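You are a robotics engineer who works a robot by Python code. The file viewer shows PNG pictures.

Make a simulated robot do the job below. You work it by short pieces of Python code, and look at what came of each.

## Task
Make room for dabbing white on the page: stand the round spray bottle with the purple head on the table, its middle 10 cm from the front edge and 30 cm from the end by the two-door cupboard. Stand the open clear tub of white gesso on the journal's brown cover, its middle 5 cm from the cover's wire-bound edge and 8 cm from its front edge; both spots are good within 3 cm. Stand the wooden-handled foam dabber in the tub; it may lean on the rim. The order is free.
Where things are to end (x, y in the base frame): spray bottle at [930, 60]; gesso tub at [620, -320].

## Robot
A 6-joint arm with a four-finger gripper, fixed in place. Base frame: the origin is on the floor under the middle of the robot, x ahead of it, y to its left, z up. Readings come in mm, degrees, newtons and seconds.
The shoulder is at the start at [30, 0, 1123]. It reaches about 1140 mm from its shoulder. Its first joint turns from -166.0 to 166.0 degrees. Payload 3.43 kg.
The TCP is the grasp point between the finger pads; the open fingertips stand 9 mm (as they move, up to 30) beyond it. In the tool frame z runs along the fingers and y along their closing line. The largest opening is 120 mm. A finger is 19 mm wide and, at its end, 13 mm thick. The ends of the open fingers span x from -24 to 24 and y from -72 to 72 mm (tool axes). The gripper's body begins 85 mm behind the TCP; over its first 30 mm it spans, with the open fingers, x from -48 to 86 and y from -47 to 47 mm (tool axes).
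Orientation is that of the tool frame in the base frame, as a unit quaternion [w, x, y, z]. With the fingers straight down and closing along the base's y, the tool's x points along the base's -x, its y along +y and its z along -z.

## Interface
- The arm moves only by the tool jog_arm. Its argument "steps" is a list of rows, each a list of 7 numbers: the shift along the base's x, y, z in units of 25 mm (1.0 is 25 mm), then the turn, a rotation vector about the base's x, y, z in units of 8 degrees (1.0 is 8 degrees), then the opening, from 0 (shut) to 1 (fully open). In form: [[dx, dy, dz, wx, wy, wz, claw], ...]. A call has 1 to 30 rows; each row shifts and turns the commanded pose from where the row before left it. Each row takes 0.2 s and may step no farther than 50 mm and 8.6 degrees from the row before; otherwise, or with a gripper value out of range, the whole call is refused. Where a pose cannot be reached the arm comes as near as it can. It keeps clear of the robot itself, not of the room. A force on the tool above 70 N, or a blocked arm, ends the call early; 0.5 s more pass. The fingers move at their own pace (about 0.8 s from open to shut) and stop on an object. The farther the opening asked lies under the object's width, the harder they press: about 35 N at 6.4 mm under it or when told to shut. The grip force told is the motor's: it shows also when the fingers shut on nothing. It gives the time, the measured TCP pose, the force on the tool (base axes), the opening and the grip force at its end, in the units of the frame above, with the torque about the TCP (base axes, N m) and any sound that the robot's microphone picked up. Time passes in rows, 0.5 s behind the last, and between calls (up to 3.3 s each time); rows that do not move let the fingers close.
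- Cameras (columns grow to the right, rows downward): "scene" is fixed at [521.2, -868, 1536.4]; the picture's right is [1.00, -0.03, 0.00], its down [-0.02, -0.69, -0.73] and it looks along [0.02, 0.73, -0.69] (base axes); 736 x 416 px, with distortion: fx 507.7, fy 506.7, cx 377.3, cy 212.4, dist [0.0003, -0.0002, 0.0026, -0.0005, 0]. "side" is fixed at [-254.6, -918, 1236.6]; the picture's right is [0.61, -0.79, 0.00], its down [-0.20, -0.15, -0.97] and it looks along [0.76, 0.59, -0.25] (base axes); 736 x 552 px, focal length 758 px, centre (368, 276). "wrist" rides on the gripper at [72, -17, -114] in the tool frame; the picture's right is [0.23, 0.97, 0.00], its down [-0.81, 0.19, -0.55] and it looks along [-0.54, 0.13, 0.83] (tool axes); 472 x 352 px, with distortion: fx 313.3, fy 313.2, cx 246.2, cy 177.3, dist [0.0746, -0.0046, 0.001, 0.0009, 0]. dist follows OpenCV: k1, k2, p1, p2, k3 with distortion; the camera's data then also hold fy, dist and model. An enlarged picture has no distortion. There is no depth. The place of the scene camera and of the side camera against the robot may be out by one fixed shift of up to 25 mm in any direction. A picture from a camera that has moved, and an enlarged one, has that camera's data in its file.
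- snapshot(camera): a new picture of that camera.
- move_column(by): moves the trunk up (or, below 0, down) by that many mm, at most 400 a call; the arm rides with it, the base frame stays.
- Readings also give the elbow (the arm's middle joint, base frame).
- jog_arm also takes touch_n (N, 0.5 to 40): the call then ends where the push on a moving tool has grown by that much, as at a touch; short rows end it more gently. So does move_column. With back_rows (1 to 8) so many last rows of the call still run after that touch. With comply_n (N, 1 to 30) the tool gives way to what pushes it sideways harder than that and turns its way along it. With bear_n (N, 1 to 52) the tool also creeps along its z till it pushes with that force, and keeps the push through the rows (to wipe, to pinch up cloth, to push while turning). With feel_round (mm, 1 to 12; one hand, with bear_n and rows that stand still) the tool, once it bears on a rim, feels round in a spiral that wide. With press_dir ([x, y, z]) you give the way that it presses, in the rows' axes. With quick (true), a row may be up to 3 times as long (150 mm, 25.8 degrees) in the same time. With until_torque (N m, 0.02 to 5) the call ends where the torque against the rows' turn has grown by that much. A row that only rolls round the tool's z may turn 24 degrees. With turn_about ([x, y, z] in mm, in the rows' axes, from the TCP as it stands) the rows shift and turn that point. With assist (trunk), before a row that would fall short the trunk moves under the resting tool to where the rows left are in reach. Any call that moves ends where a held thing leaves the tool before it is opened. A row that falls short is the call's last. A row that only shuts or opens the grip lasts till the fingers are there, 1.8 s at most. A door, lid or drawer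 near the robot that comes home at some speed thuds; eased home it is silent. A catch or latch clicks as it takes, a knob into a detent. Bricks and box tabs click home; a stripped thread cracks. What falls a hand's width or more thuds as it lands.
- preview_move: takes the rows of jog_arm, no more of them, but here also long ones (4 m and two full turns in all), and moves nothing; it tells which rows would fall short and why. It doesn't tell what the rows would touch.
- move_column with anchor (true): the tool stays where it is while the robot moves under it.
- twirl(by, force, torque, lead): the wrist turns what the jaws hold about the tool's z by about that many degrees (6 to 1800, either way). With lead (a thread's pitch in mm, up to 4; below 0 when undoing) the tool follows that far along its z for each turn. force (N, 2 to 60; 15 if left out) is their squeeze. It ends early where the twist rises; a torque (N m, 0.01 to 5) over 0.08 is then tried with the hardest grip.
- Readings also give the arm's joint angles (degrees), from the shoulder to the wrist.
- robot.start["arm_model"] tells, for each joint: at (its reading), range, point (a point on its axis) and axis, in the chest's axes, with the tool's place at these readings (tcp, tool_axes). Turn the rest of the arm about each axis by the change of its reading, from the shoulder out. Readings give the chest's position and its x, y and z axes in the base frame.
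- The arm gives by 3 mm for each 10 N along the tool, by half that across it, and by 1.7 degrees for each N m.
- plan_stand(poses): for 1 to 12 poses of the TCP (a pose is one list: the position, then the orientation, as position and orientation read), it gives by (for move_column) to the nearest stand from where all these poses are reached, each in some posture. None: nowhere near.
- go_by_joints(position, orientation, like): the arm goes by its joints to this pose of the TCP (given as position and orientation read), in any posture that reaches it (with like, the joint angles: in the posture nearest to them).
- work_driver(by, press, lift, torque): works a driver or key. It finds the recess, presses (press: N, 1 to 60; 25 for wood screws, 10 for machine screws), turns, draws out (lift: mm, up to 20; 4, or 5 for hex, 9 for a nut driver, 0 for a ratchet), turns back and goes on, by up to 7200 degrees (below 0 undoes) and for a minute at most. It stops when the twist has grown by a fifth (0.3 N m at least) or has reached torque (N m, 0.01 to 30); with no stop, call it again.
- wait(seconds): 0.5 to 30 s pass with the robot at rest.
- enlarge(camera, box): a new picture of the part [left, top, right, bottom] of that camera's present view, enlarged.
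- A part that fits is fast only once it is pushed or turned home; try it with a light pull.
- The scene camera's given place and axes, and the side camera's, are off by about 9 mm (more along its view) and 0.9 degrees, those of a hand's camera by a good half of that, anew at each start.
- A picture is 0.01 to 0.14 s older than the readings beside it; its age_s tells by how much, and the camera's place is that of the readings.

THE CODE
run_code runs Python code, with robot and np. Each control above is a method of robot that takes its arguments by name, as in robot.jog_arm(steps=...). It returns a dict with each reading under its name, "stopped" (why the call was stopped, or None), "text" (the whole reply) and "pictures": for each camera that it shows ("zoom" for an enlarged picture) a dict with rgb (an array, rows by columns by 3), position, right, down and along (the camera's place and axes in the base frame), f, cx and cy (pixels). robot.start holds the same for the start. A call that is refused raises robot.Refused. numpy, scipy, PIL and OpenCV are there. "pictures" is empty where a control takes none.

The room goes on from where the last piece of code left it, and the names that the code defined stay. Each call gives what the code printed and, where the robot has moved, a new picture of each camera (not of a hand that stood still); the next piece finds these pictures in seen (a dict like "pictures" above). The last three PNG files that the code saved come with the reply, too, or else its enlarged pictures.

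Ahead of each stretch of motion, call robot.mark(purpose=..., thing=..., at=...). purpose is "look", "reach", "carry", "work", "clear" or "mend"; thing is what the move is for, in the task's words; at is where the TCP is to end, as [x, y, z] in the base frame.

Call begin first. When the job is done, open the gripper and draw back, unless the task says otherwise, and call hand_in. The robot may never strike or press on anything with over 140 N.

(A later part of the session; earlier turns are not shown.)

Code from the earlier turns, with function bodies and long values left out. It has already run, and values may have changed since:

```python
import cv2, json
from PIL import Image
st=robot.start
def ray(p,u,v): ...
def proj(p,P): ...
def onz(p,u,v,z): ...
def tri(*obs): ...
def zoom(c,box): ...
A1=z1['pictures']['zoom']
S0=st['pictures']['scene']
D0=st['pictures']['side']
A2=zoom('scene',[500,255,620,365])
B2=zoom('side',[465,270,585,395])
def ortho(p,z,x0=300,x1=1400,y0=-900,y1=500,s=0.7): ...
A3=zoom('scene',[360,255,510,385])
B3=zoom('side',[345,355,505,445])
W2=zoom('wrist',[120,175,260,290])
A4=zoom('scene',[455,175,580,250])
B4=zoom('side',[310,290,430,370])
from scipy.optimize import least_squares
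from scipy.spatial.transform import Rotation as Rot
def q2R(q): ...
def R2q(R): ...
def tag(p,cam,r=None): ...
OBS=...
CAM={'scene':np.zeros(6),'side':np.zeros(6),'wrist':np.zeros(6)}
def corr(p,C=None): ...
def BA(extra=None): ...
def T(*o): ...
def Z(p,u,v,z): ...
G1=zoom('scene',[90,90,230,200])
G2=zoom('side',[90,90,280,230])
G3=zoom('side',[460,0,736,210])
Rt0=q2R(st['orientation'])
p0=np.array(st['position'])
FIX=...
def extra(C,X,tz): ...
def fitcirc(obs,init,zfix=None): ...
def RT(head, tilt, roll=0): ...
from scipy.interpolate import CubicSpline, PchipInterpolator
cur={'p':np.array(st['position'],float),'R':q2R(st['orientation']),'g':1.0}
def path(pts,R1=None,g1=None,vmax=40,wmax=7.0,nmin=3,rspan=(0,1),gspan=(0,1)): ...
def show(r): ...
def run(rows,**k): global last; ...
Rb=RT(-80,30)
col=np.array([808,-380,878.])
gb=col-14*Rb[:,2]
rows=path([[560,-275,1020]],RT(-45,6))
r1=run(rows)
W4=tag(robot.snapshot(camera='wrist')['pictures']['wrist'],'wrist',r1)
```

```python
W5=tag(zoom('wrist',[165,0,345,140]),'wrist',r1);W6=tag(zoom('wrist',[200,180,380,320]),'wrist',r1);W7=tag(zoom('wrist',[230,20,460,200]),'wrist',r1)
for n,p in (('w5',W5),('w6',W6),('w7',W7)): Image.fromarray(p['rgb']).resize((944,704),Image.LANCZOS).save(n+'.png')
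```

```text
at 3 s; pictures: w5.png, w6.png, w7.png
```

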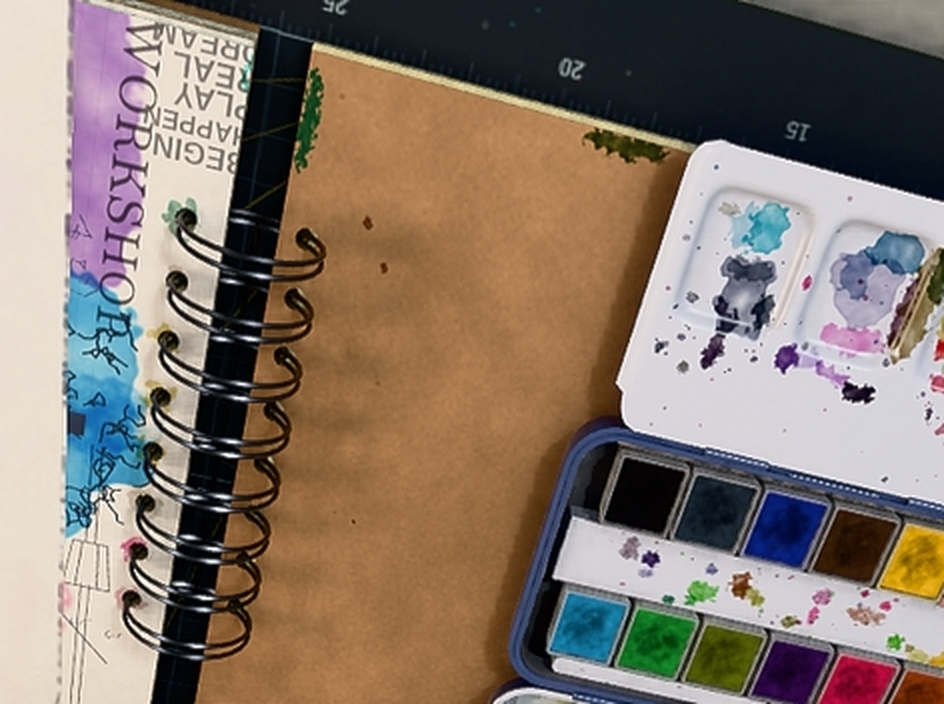

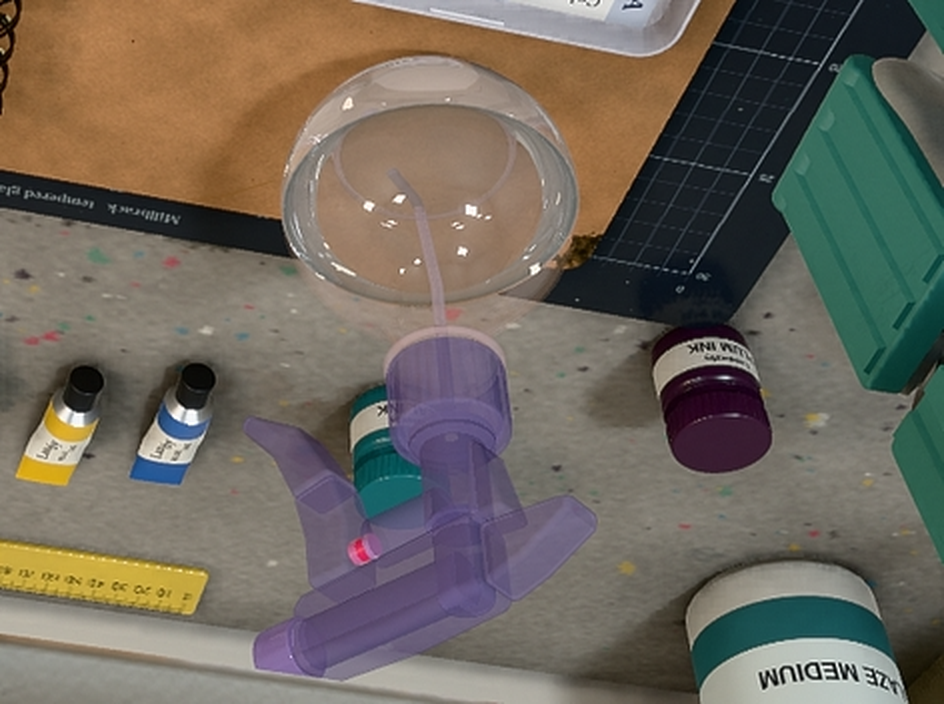

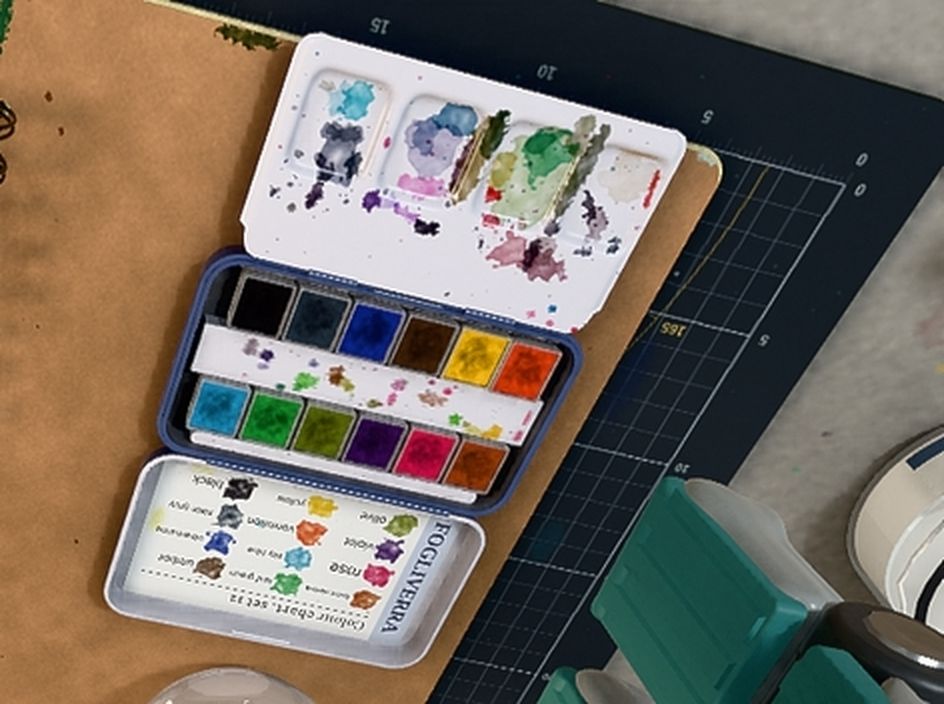

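```python
G4=tag(zoom('scene',[330,130,460,235]),'scene');G5=tag(zoom('side',[320,175,420,270]),'side')
```

```text
at 3 s; pictures: 094_zoom.png, 095_zoom.png
```

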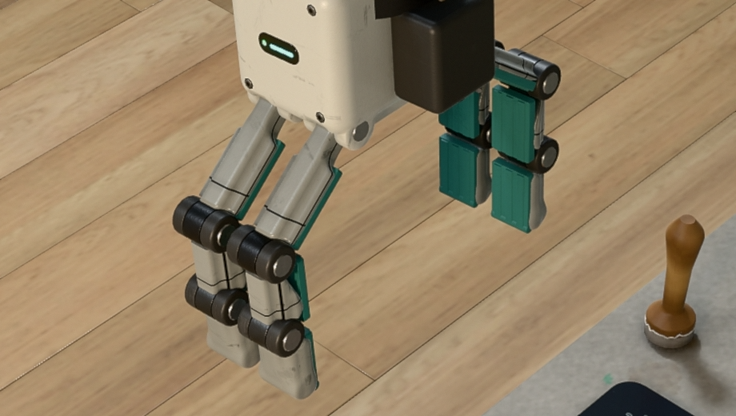

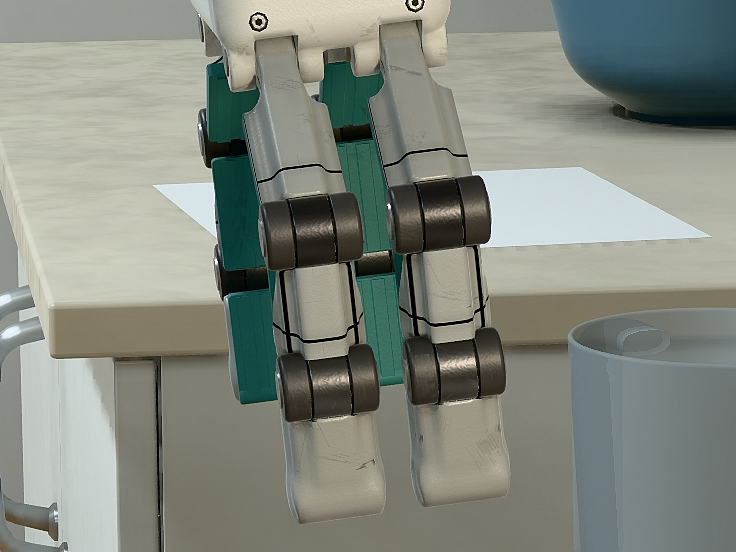

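```python
def h(u,v): return ((u+0.5)/2-0.5,(v+0.5)/2-0.5)
OBS['grid'].append((W7,*h(845,184)));OBS['pyel'].append((W7,*h(321,506)));OBS['pumb'].append((W7,*h(210,568)));OBS['pblk'].append((W7,*h(240,488)))
OBS['purple'].append((W4,72,16));OBS['ccorner'].append((W5,*h(314,48)));OBS['hole1'].append((W5,*h(186,217)));OBS['hole8'].append((W5,*h(131,598)))
OBS['pinkp'].append((W6,*h(361,550)))
OBS['cspot']=[(W5,*h(368,223)),(B3,200,352)]
OBS['dtop'].append((G4,687,219))
Rt1=q2R(r1['orientation']);p1=np.array(r1['position'])
for x,a in zip((24,5,-5,-24),((440,190),(475,207),(492,216),(528,233))): FIX.append((G4,a,p1+Rt1@[x,59.7,9]))
FIX.append((G5,(241,404),p1+Rt1@[24,59.7,9]))
TF=[[(G1,(251,58),p0,Rt0),(G2,(398,62),p0,Rt0),(G4,(248,83),p1,Rt1),(G5,(259,21),p1,Rt1)],[(G1,(362,57),p0,Rt0),(G2,(507,58),p0,Rt0),(G4,(320,117),p1,Rt1),(G5,(415,3),p1,Rt1)]]
def extra(C,X,tz):
    r=[]
    for p,uv,P in FIX: r+=list((proj(corr(p,C),P)[0]-uv)/4)
    for ob in TF:
        A=np.zeros((3,3));b=np.zeros(3)
        for p,uv,t,R in ob:
            o,d=ray(corr(p,C),*uv);o=R.T@(o-t);d=R.T@d;M=np.eye(3)-np.outer(d,d);A+=M;b+=M@o
        x=np.linalg.solve(A,b)
        for p,uv,t,R in ob: r+=list((proj(corr(p,C),t+R@x)[0]-uv)/2)
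    return r
PT=BA(extra)
print(np.round(extra(CAM,None,None),1))
zc=PT['cspot'][2]
c0=Z(W5,*h(314,46),zc);c1=Z(W5,*h(197,700),zc);ea=(c1-c0)/np.linalg.norm(c1-c0);en=np.array([-ea[1],ea[0],0]);print(c0,ea,en)
def cv(P): P=np.array(P)-c0; return np.round([P@ea,P@en,P[2]],1)
for uv in ((306,237),(240,605)): print('hole',cv(Z(W5,*h(*uv),zc)))
for uv in ((326,258),(313,318),(301,375),(290,430),(279,480),(251,625)): print('wire',cv(Z(W5,*h(*uv),zc+6)),cv(Z(W5,*h(*uv),zc+12)))
for uv in ((568,450),(540,545),(510,645)): print('box',cv(Z(W5,*h(*uv),zc+3)),cv(Z(W5,*h(*uv),zc+12)))
for uv in ((692,155),(617,380),(622,415)): print('flap',cv(Z(W5,*h(*uv),zc+12)))
print('target',cv([620,-320,zc]))
print('collartop',T((A2,346,168),(B2,315,168),(W6,*h(452,425))))
print('tail',T((A2,338,49),(B2,223,68),(W6,*h(590,510))),'trig',T((A2,408,347),(B2,494,288),(W6,*h(246,426))))
print('bottle water',fitcirc([(A2,[(209,265),(280,196),(235,212),(411,290),(320,360),(250,335),(380,345)]),(B2,[(187,375),(430,385),(310,421),(240,412),(380,414),(300,339)]),(W6,[h(282,205),h(579,205),h(430,304),h(430,103)])],[812,-380,805,44]))
print('tub rim',fitcirc([(A4,[(450,138),(400,147),(371,180),(520,155),(560,195),(567,215)]),(B4,[(390,157),(505,124),(622,158),(505,191),(440,130),(580,132)])],[858,-108,820,38]))
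print('tub base',fitcirc([(A4,[(455,387),(380,367),(345,338),(520,368)]),(B4,[(500,393),(420,383),(590,383),(385,363),(625,363)])],[858,-108,758,38]))
```

```text
{'scene': array([-3.703, -4.72 ,  2.593,  0.254, -0.422, -0.239]), 'side': array([-7.707, -1.409, 15.608,  0.175, -0.055,  0.493]), 'wrist': array([-5.086,  3.192, -1.869,  0.194,  0.633,  0.05 ])} table 758.1712779300126 1.332725089370881 cost 27.666082322281483
dtop [740.  -38.8 842.2] [1.5 1.6 1.2] [1.0, 0.7, 0.9, 0.4]
brush [806.   47.  760.9] [2.1 2.1 1.6] [0.9, 1.4, 0.8]
t_green [701.2 -76.1 758.2] [1.5 1.5 1.3] [0.6, 0.8, 0.7]
t_pink [774.  -80.  758.1] [1.7 1.6 1.3] [0.4, 1.2, 0.4]
t_yel [797.2 -96.8 758.2] [1.7 1.6 1.3] [0.6, 0.3, 1.2]
t_b1 [966.7  65.2 758.2] [2.5 2.3 1.4] [0.7, 0.8]
t_b2 [994.5  69.8 758.1] [2.6 2.4 1.4] [0.2, 0.6]
grid [ 713.  -114.7  763.9] [1.4 1.3 1.3] [0.5, 2.0, 1.1, 0.4]
pyel [ 732.5 -294.5  771.6] [1.2 1.  1.1] [0.4, 0.4, 0.4]
pumb [ 737.  -340.   770.6] [1.2 1.  1.1] [0.4, 0.6, 1.8, 1.2]
pblk [ 711.6 -316.1  771.9] [1.1 1.  1.1] [0.5, 0.7, 6.6, 1.2]
purple [ 460.4 -426.5  776.9] [0.7 0.9 1.3] [0.6, 0.2, 0.6, 0.5]
ccorner [ 534.3 -293.4  767.2] [0.9 1.  1.4] [0.7, 0.6, 0.4]
nozzle [ 820.8 -432.7  924.2] [1.3 1.  1.2] [0.3, 0.3]
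pinkp [ 813.7 -401.9  905.3] [1.1 0.9 1. ] [0.6, 0.5, 0.3]
hole1 [ 546.2 -333.5  776. ] [0.8 0.9 1.1] [0.2, 1.2, 0.3, 0.7]
hole8 [ 612.4 -399.8  775.9] [0.9 0.8 1.1] [0.8, 0.3, 1.5, 0.3]
cspot [ 568.7 -302.1  768.9] [0.9 1.  1.1] [0.2, 0.4]
[-0.1  0.   0.5  0.1 -0.9  0.1 -0.3 -0.1  1.   0.   0.7 -0.   0.2  0.2
  0.4 -0.2 -0.5  0.  -0.5 -0.1 -0.1 -0.1  0.   0.  -0.7 -0.4 -0.1 -0.5
 -0.4 -0.5 -0.2  0.5  0.3  0.4 -0.3 -0.5 -0.1  0.1 -0.1  0.4  0.4 -0. ]
[ 533.8 -292.8  768.9] [ 0.707 -0.707  0.   ] [0.707 0.707 0.   ]
hole [37.5  5.5  0. ]
hole [130.4   6.4   0. ]
wire [38.8 10.7  6. ] [36.9 10.6 12. ]
wire [52.3 10.4  6. ] [50.1 10.4 12. ]
wire [65.5 10.3  6. ] [63.1 10.3 12. ]
wire [79.1 10.2  6. ] [76.4 10.3 12. ]
wire [91.9 10.   6. ] [89. 10. 12.]
wire [131.9  10.    6. ] [128.4  10.   12. ]
box [69.4 74.6  3. ] [65.7 73.  12. ]
box [94.5 75.1  3. ] [90.2 73.4 12. ]
box [123.2  75.4   3. ] [118.3  73.8  12. ]
flap [-1.2 79.3 12. ]
flap [47.4 78.9 12. ]
flap [54.8 82.5 12. ]
target [80.2 41.7  0. ]
collartop (array([ 806.8, -371.6,  884.9]), [1.0, 2.6, 2.2])
tail (array([ 803.9, -336.7,  919.9]), [0.2, 0.5, 0.3]) trig (array([ 819.3, -439.1,  851.9]), [1.9, 0.7, 1.8])
bottle water (array([ 807.9, -372.4,  806.5,   43.6]), np.float64(3.3))
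tub rim (array([ 856.7, -100. ,  822.4,   35.5]), np.float64(1.3))
tub base (array([857.2, -98.8, 759.4,  38.5]), np.float64(1.2))
at 3 s; pictures: none, as the robot has not moved
```

```python
for uv in ((110,605),(415,667),(485,535),(150,460),(315,33),(685,130),(585,340),(520,500)): print(cv(Z(W7,*h(*uv),zc+12)))
print('cover far',cv(Z(W7,*h(720,175),zc)),cv(Z(W7,*h(430,700),zc)))
def CP(a,n,z): P=c0+a*ea+n*en; P[2]=z; return P
Rv=RT(-45,0)
tgt=CP(97,52,zc+28+20)
rows=path([CP(90,48,900),tgt],Rv,0.0,vmax=32,gspan=(0,0.85),rspan=(0,0.7))
print(len(rows),robot.preview_move(steps=rows)['text'])
robot.mark(purpose='reach',thing='paint box, to make room for the gesso tub',at=[float(a) for a in CP(97,52,zc+30).round()])
r2=run(rows)
G6=tag(zoom('scene',[400,250,500,345]),'scene');G7=tag(zoom('side',[375,340,475,430]),'side')
```

```text
[195.7  77.1  12. ]
[196.4 195.4  12. ]
[133.9 194.9  12. ]
[132.8  75.   12. ]
[-4.9 82.5 12. ]
[ -5.7 189.8  12. ]
[ 58.5 193.3  12. ]
[117.6 200.2  12. ]
cover far [  5.9 212.5   0. ] [220.7 214.5   0. ]
10 every row is in reach
{'stopped': None, 'clock': 5.7, 'position': [638.2, -324.5, 815.9], 'orientation': [0.003, 0.382, 0.924, -0.002], 'ft_force': [0.5, 0.3, 0.0], 'torque': [0.0, -0.01, 0.0], 'grip_width': 0.2, 'finger_force': 28.9, 'joint angles': [28.0, 55.3, 0.0, 140.9, -0.2, 89.5, 16.9]}
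["joints allow a turn about the tool's z of: [150.0, -190.0]"]
at 6 s; pictures: scene, wrist, side, 098_zoom.png, 099_zoom.png
```

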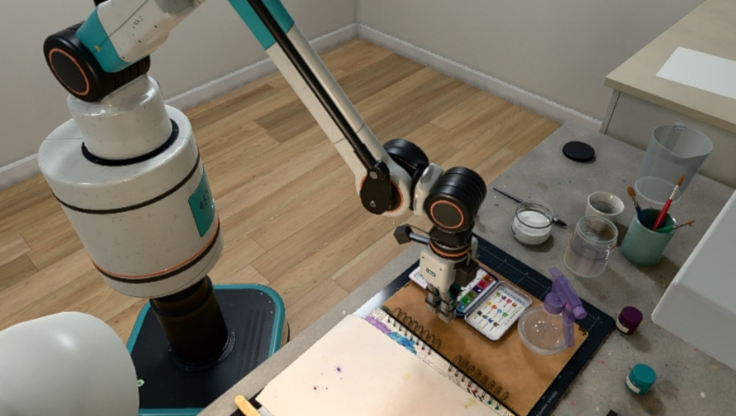

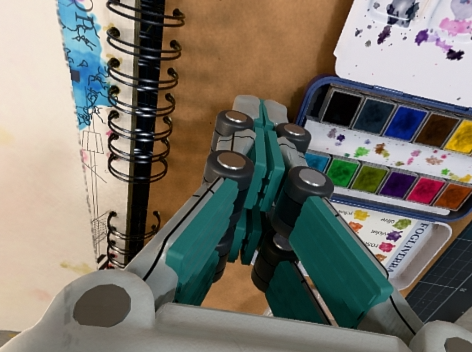

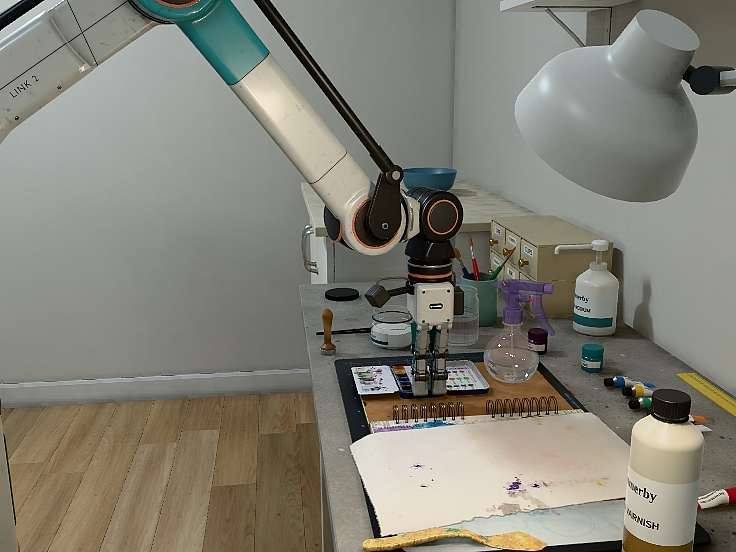

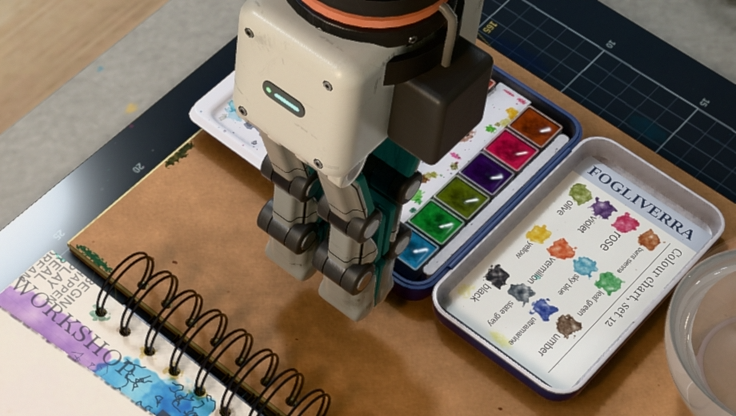

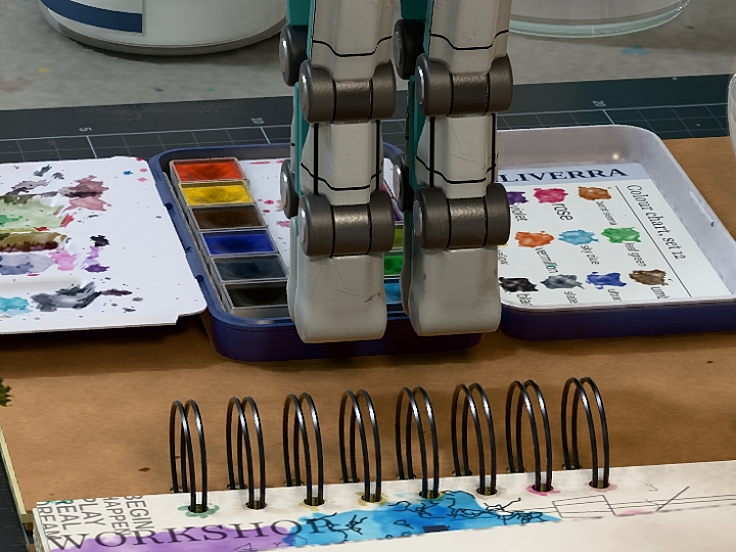

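```python
Rt2=q2R(r2['orientation']);p2=np.array(r2['position'])
W8=tag(seen['wrist'],'wrist',r2)
print(T((G6,362,322),(G7,497,330)),T((G6,301,281),(G7,383,336)))
for zt in (22,25,28,30):
    print(zt,proj(corr(G7),[p2+Rt2@[x,-9,zt] for x in (14.5,-14.5)]).round(0).tolist(),proj(corr(G6),[p2+Rt2@[-24,y,zt] for y in (0,-9)]).round(0).tolist(),proj(corr(W8),[p2+Rt2@[24,0,zt]]).round(1))
W9=tag(zoom('wrist',[150,0,420,200]),'wrist',r2);Image.fromarray(W9['rgb']).resize((944,704),Image.LANCZOS).save('w9.png')
print(cv(Z(W8,178,13,zc)),cv(Z(W8,178,80,zc+10)),cv(Z(W8,303,95,zc+3)),cv(Z(W8,303,95,zc+12)))
```

```text
(array([ 649.7, -348.7,  788.2]), [0.2, 0.2]) (array([ 627.1, -330.2,  789.9]), [0.2, 0.2])
22 [[337.0, 318.0], [456.0, 311.0]] [[375.0, 298.0], [361.0, 312.0]] [[264.   96.9]]
25 [[337.0, 330.0], [455.0, 322.0]] [[374.0, 302.0], [360.0, 316.0]] [[263.6  94.7]]
28 [[337.0, 342.0], [455.0, 334.0]] [[374.0, 307.0], [360.0, 320.0]] [[263.3  92.6]]
30 [[337.0, 349.0], [455.0, 342.0]] [[373.0, 310.0], [359.0, 323.0]] [[263.1  91.2]]
[52.   5.7  0. ] [79.1 10.3 10. ] [73.8 74.2  3. ] [71.1 71.8 12. ]
at 6 s; pictures: w9.png
```

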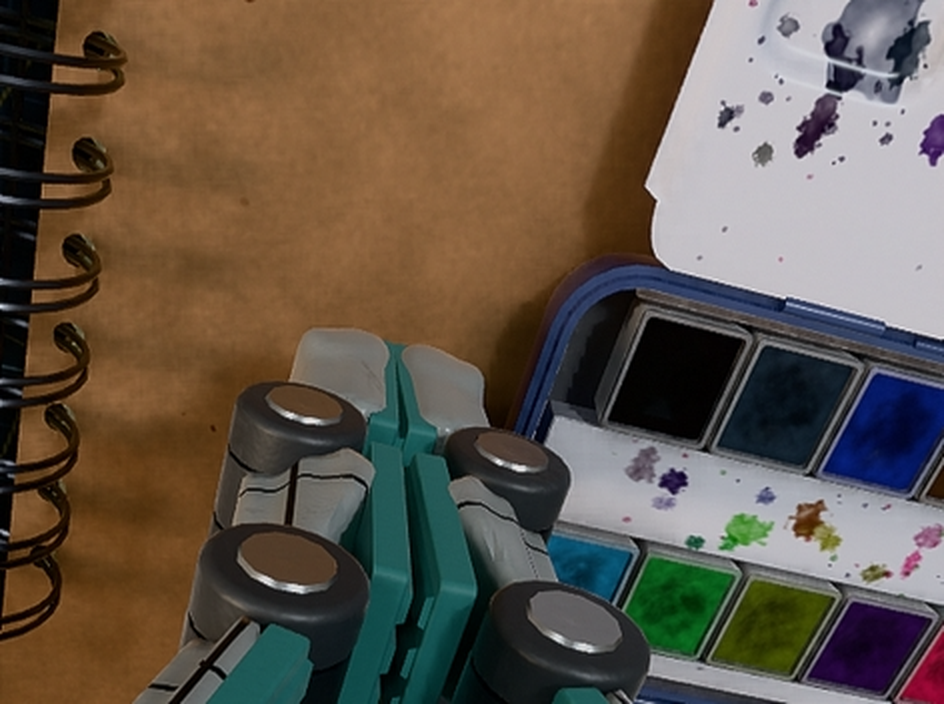

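```python
end=CP(97,85,799.8)
rows=path([CP(97,53,801.5),CP(97,59,799.8),end],Rv,0.0,vmax=5)
robot.mark(purpose='work',thing='paint box, to make room for the gesso tub',at=[float(a) for a in end.round()])
r3=run(rows,touch_n=10)
print(cv(r3['position']))
G8=tag(zoom('scene',[380,225,590,365]),'scene')
```

```text
{'stopped': None, 'clock': 8.5, 'position': [663.6, -301.4, 800.4], 'orientation': [-0.001, 0.382, 0.924, 0.002], 'ft_force': [0.0, -0.9, 0.1], 'torque': [-0.04, 0.02, -0.01], 'grip_width': 0.2, 'finger_force': 29.2, 'joint angles': [25.6, 58.1, 0.0, 140.5, 0.2, 89.8, 19.3]}
["joints allow a turn about the tool's z of: [150.0, -190.0]"]
[97.9 85.7 31.5]
at 9 s; pictures: scene, wrist, side, 103_zoom.png
```

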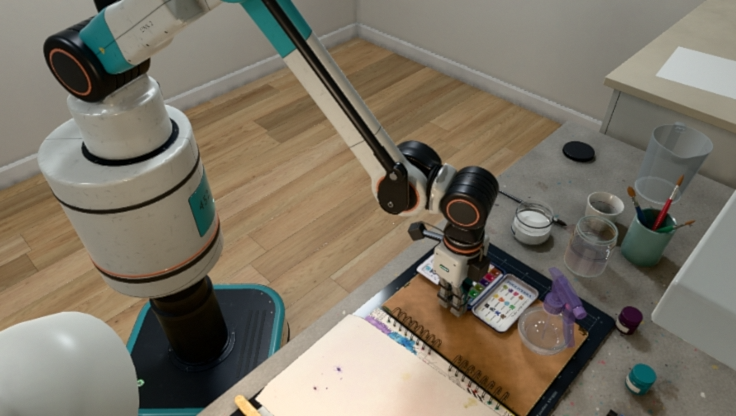

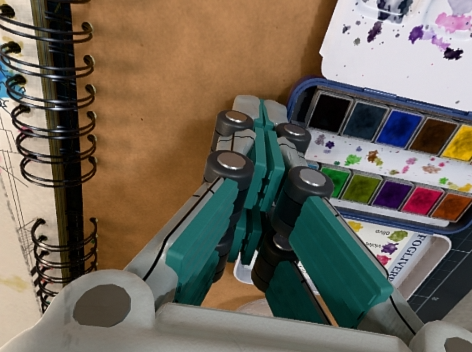

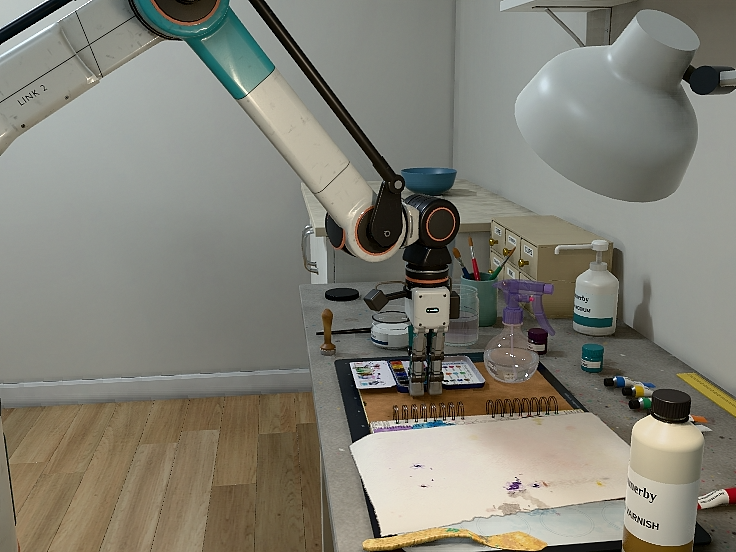

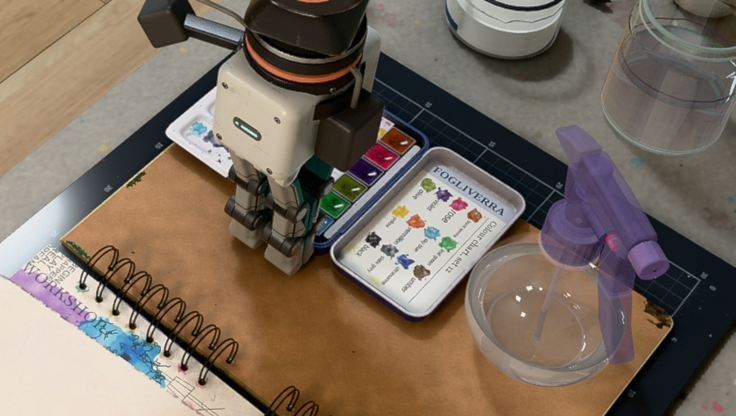

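```python
W10=tag(seen['wrist'],'wrist',r3)
print('wire',cv(Z(W10,93,60,zc+10)),cv(Z(W10,93,150,zc+10)),'box',cv(Z(W10,289,103,zc+6)),'flap',cv(Z(W10,321,52,zc+12)))
print(proj(corr(B2),[[807,-373,z] for z in (768,864,875,886,932)]))
col=np.array([807.3,-373,875.5]);gb=col-15*Rb[:,2]
pre=gb-120*Rb[:,2]
rows=path([[661,-303,835],[685,-298,940],[745,-298,992],pre],Rb,0.7,vmax=38,rspan=(0.12,1),gspan=(0.2,0.9))
print(len(rows),robot.preview_move(steps=rows)['text'])
robot.mark(purpose='reach',thing='spray bottle',at=[float(a) for a in gb.round()])
r4=run(rows)
W11=tag(zoom('wrist',[140,20,380,200]),'wrist',r4)
def circ(c,r,z,n=48):
    a=np.linspace(0,2*np.pi,n);return np.stack([c[0]+r*np.cos(a),c[1]+r*np.sin(a),np.full(n,z)],1)
def overlay(p,curves,fn,s=2):
    im=np.array(Image.fromarray(p['rgb']).resize((p['rgb'].shape[1]*s,p['rgb'].shape[0]*s),Image.LANCZOS))
    for C in curves:
        for u,v in (proj(corr(p),C)+0.5)*s-0.5: cv2.circle(im,(int(round(u)),int(round(v))),1,(255,255,0),-1)
    Image.fromarray(im).save(fn)
overlay(W11,[circ(col,16,864),circ(col,16,885),circ(col,43.6,806.5),np.linspace([803.9,-336.7,920],[820.8,-432.7,924],20)],'w11.png')
```

```text
wire [73.7 11.6 10. ] [117.4  10.3  10. ] box [73.  97.8  6. ] flap [ 47.7 102.3  12. ]
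[[302.875 478.379]
 [312.777 230.035]
 [313.936 200.963]
 [315.1   171.761]
 [320.026  48.219]]
10 every row is in reach
{'stopped': None, 'clock': 11.0, 'position': [793.8, -304.2, 992.6], 'orientation': [0.196, 0.622, 0.74, -0.166], 'ft_force': [-0.6, -0.1, 0.6], 'torque': [0.03, 0.02, 0.03], 'grip_width': 83.5, 'finger_force': 0.1, 'joint angles': [14.1, 50.8, 0.0, 117.8, -27.6, 78.3, 69.0]}
["joints allow a turn about the tool's z of: [100.0, -240.0]"]
at 11 s; pictures: scene, wrist, side, w11.png
```

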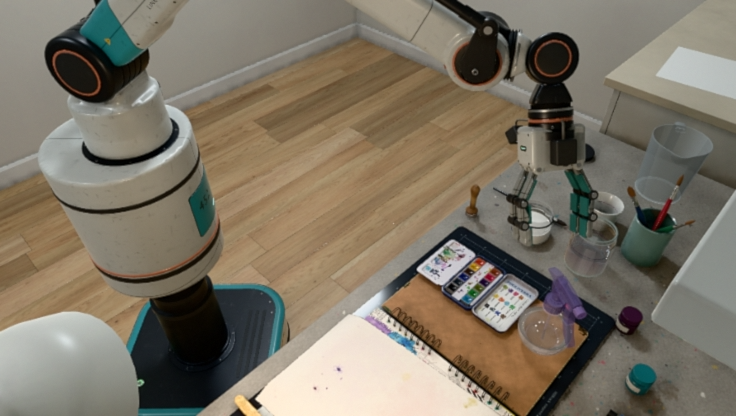

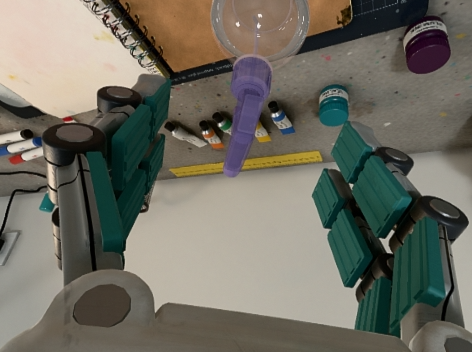

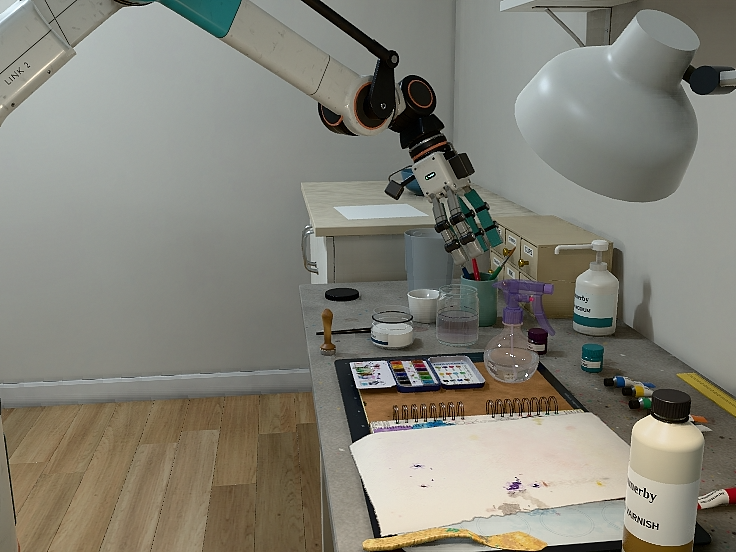

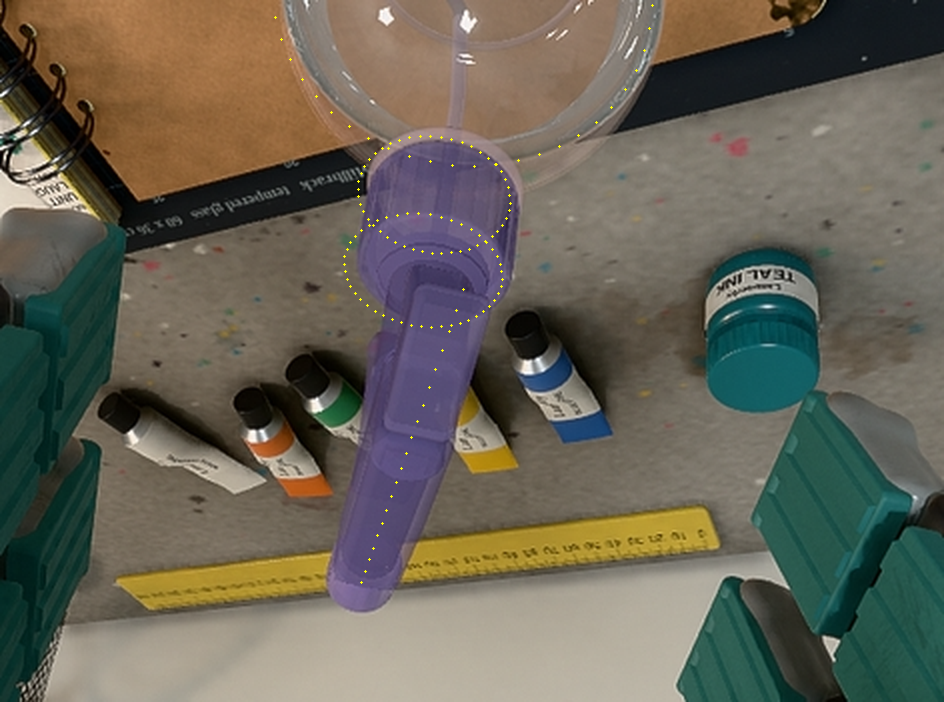

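```python
col=np.array([809.2,-372.7,875.5]);gb=col-15*Rb[:,2]
rows=path([gb],Rb,0.48,vmax=22)
r5=run(rows)
if r5['stopped'] is None and np.linalg.norm(r5['ft_force'])<4:
    d=(gb-cur['p'])/25
    r6=run([[*map(float,d),0,0,0,0.38],[0,0,0,0,0,0,0.29],[0,0,0,0,0,0,0.17],[0,0,0,0,0,0,0.17]])
G9=tag(zoom('side',[440,240,590,395]),'side');G10=tag(zoom('scene',[480,230,640,365]),'scene')
```

```text
{'stopped': None, 'clock': 13.4, 'position': [810.3, -367.9, 888.0], 'orientation': [0.197, 0.622, 0.739, -0.169], 'ft_force': [-0.7, -0.1, -0.2], 'torque': [0.01, 0.03, 0.01], 'grip_width': 57.7, 'finger_force': 0.0, 'joint angles': [18.1, 63.2, 0.0, 122.8, -27.1, 76.3, 65.4]}
["joints allow a turn about the tool's z of: [100.0, -230.0]"]
{'stopped': None, 'clock': 14.8, 'position': [807.4, -363.9, 887.8], 'orientation': [0.201, 0.622, 0.739, -0.165], 'ft_force': [0.4, 1.0, -0.2], 'torque': [-0.02, -0.07, 0.03], 'grip_width': 30.2, 'finger_force': 31.0, 'joint angles': [18.0, 62.6, 0.0, 123.5, -27.0, 76.0, 65.6]}
['mean force: [0.03, 0.41, -0.31]', "joints allow a turn about the tool's z of: [100.0, -230.0]"]
at 15 s; pictures: scene, wrist, side, 111_zoom.png, 112_zoom.png
```

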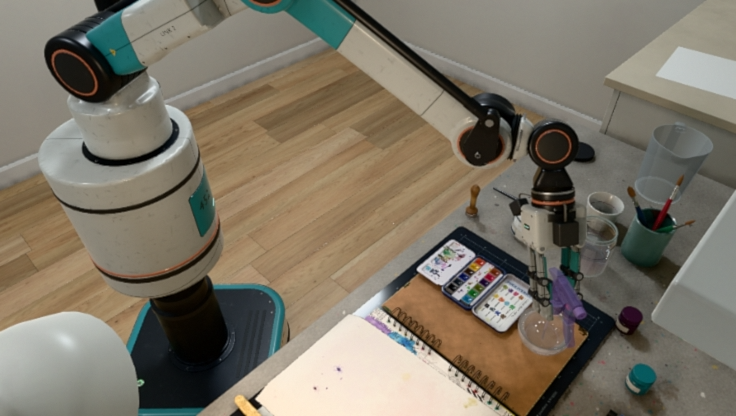

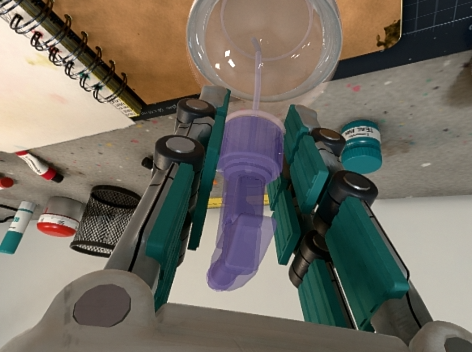

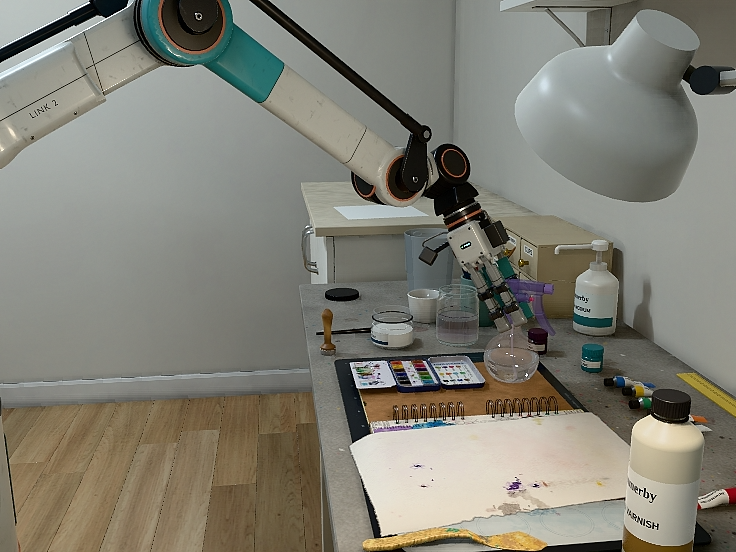

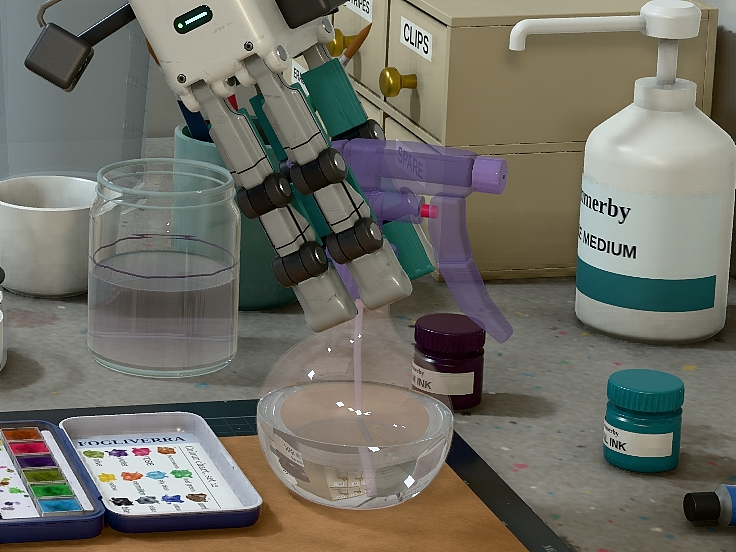

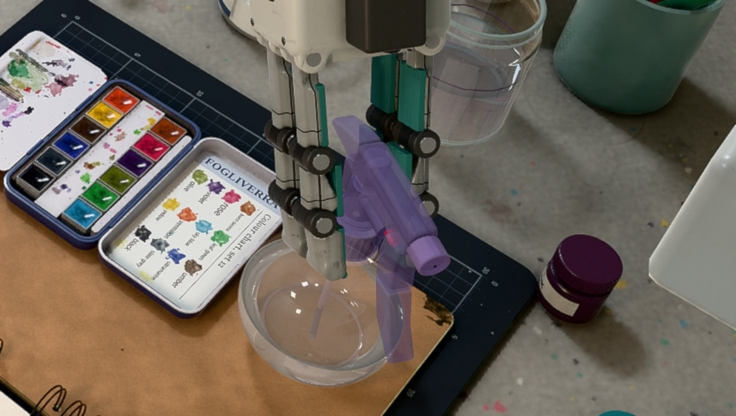

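```python
ZT=758.2
fa=Z(A4,0,211,ZT);fb=Z(A4,267,0,ZT);fc=Z(A3,0,192,ZT);cn=Z(S0,568,120,ZT);cn2=Z(D0,299,285,ZT)
ef=(fb-fc)/np.linalg.norm(fb-fc);ed=np.array([ef[1],-ef[0],0])
tb=np.array([930,60,ZT]);print(fa,fb,fc,cn,cn2,ef,'front',(tb-fb)@ed,'end',(cn-tb)@ef,(cn2-tb)@ef)
print('jar',Z(A1,433,192,ZT),'cup',Z(A1,460,118,ZT),'brush tip',Z(A4,641,281,ZT+4))
Rg=cur['R'].copy();pg=cur['p'].copy()
base_t=Rg.T@(np.array([808.5,-372.5,768.3])-pg)
Rd=Rot.from_euler('z',40,degrees=True).as_matrix()@Rg
pd=tb-Rd@base_t;print(pd)
rows=path([pg+[0,0,40],pg+[2,35,95],[835,-150,990],[895,20,980],pd+[-2,-3,62],pd+[0,0,22]],Rd,vmax=30,rspan=(0.12,0.85))
print(len(rows),robot.preview_move(steps=rows)['text'])
```

```text
[695.4 -34.6 758.2] [830.1  99.2 758.2] [ 419.9 -305.2  758.2] [1069.5  339.6  758.2] [1069.4  338.5  758.2] [0.712 0.702 0.   ] front 98.05046518241242 end 295.6356050944891 294.79213297875265
jar [ 950.  -183.2  758.2] cup [1017.5  -69.9  758.2] brush tip [941.8 -83.9 762.2]
[923.629  65.881 877.7  ]
22 every row is in reach
at 15 s; pictures: scene, wrist, side
```

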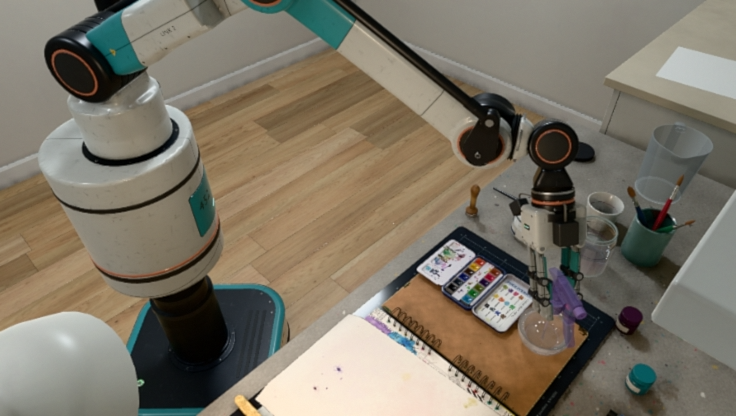

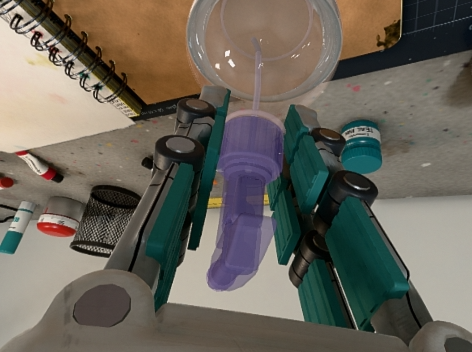

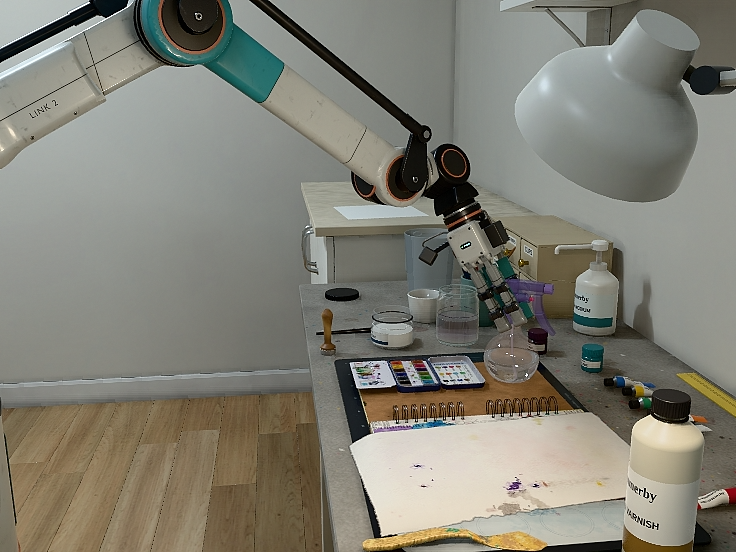

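```python
Wg=tag(seen['wrist'],'wrist',r6)
robot.mark(purpose='carry',thing='spray bottle',at=[float(a) for a in pd.round()])
r7=run(rows)
G11=tag(zoom('side',[300,200,450,360]),'side');G12=tag(zoom('scene',[460,90,620,250]),'scene')
```

```text
{'stopped': 'stopped in row 8: the held thing left the tool; the commanded pose is now the measured one', 'clock': 16.6, 'position': [816.7, -268.5, 989.9], 'orientation': [0.214, 0.559, 0.787, -0.153], 'ft_force': [-0.9, 0.1, 0.3], 'torque': [-0.02, -0.01, 0.01], 'grip_width': 20.7, 'finger_force': 0.0, 'joint angles': [11.5, 50.4, 0.0, 118.9, -26.8, 74.8, 62.9]}
["joints allow a turn about the tool's z of: [110.0, -230.0]", 'stopped in row 8: the held thing left the tool; the commanded pose is now the measured one']
at 17 s; pictures: scene, wrist, side, 117_zoom.png, 118_zoom.png
```

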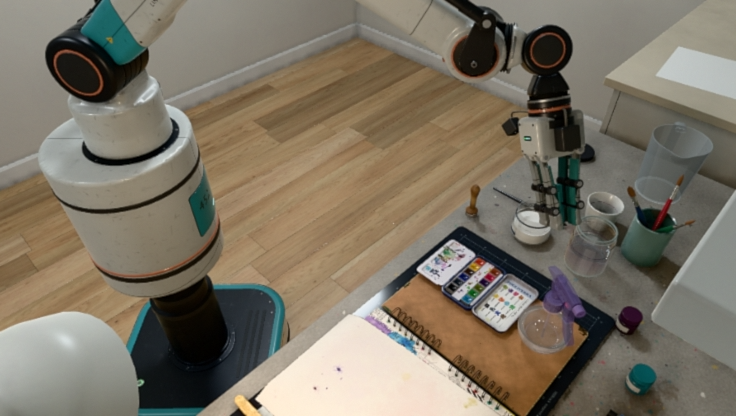

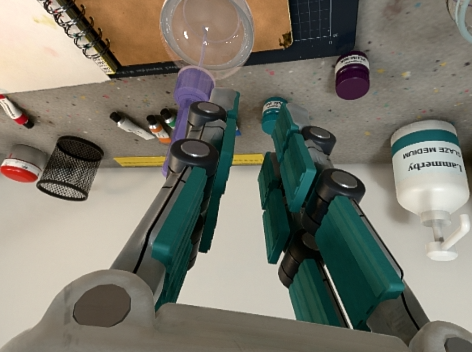

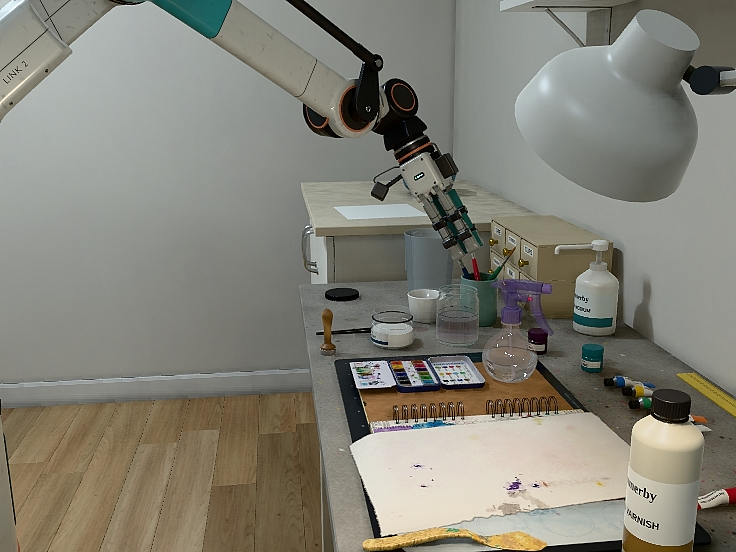

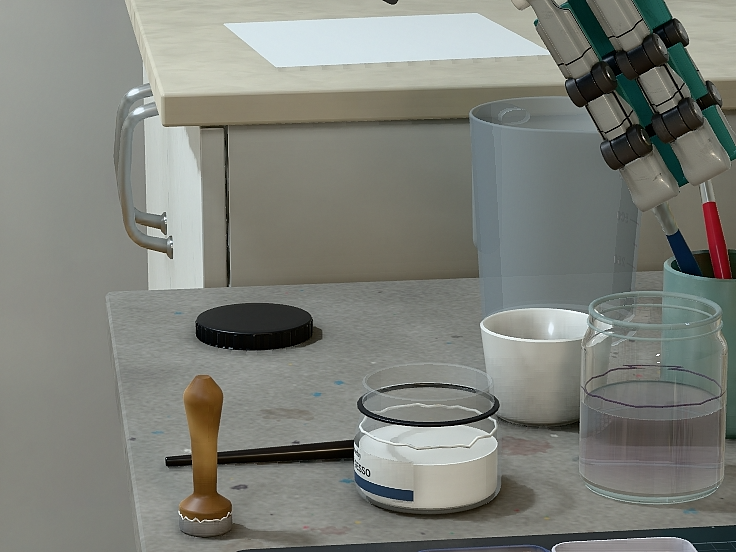

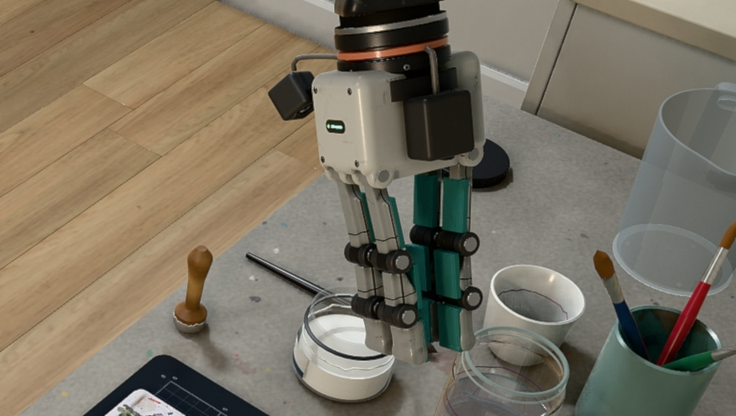

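```python
print(r7['text'])
Image.fromarray(Wg['rgb'][40:300,130:390]).resize((1040,1040),Image.LANCZOS).save('wg.png')
A5=tag(zoom('scene',[500,255,620,365]),'scene');B5=tag(zoom('side',[465,270,585,395]),'side')
Image.fromarray(np.vstack([A2['rgb'],A5['rgb']])).save('a5.png');Image.fromarray(np.vstack([B2['rgb'],B5['rgb']])).save('b5.png')
```

```text
clock: 16.6
position: [816.7, -268.5, 989.9]
orientation: [0.214, 0.559, 0.787, -0.153]
ft_force: [-0.9, 0.1, 0.3]
torque: [-0.02, -0.01, 0.01]
grip_width: 20.7
finger_force: 0.0
joint angles: [11.5, 50.4, 0.0, 118.9, -26.8, 74.8, 62.9]
elbow: [347.0, -60.7, 1388.0]
joints allow a turn about the tool's z of: [110.0, -230.0]
trunk travel left (down, up): [-110.0, 430.0]
chest position: [5.6, 0.2, 1123.2]
chest axes: [[1.0, -0.0003, -0.004], [0.0003, 1.0, -0.0003], [0.004, 0.0003, 1.0]]
stopped in row 8: the held thing left the tool; the commanded pose is now the measured one
at 17 s; pictures: wg.png, a5.png, b5.png
```

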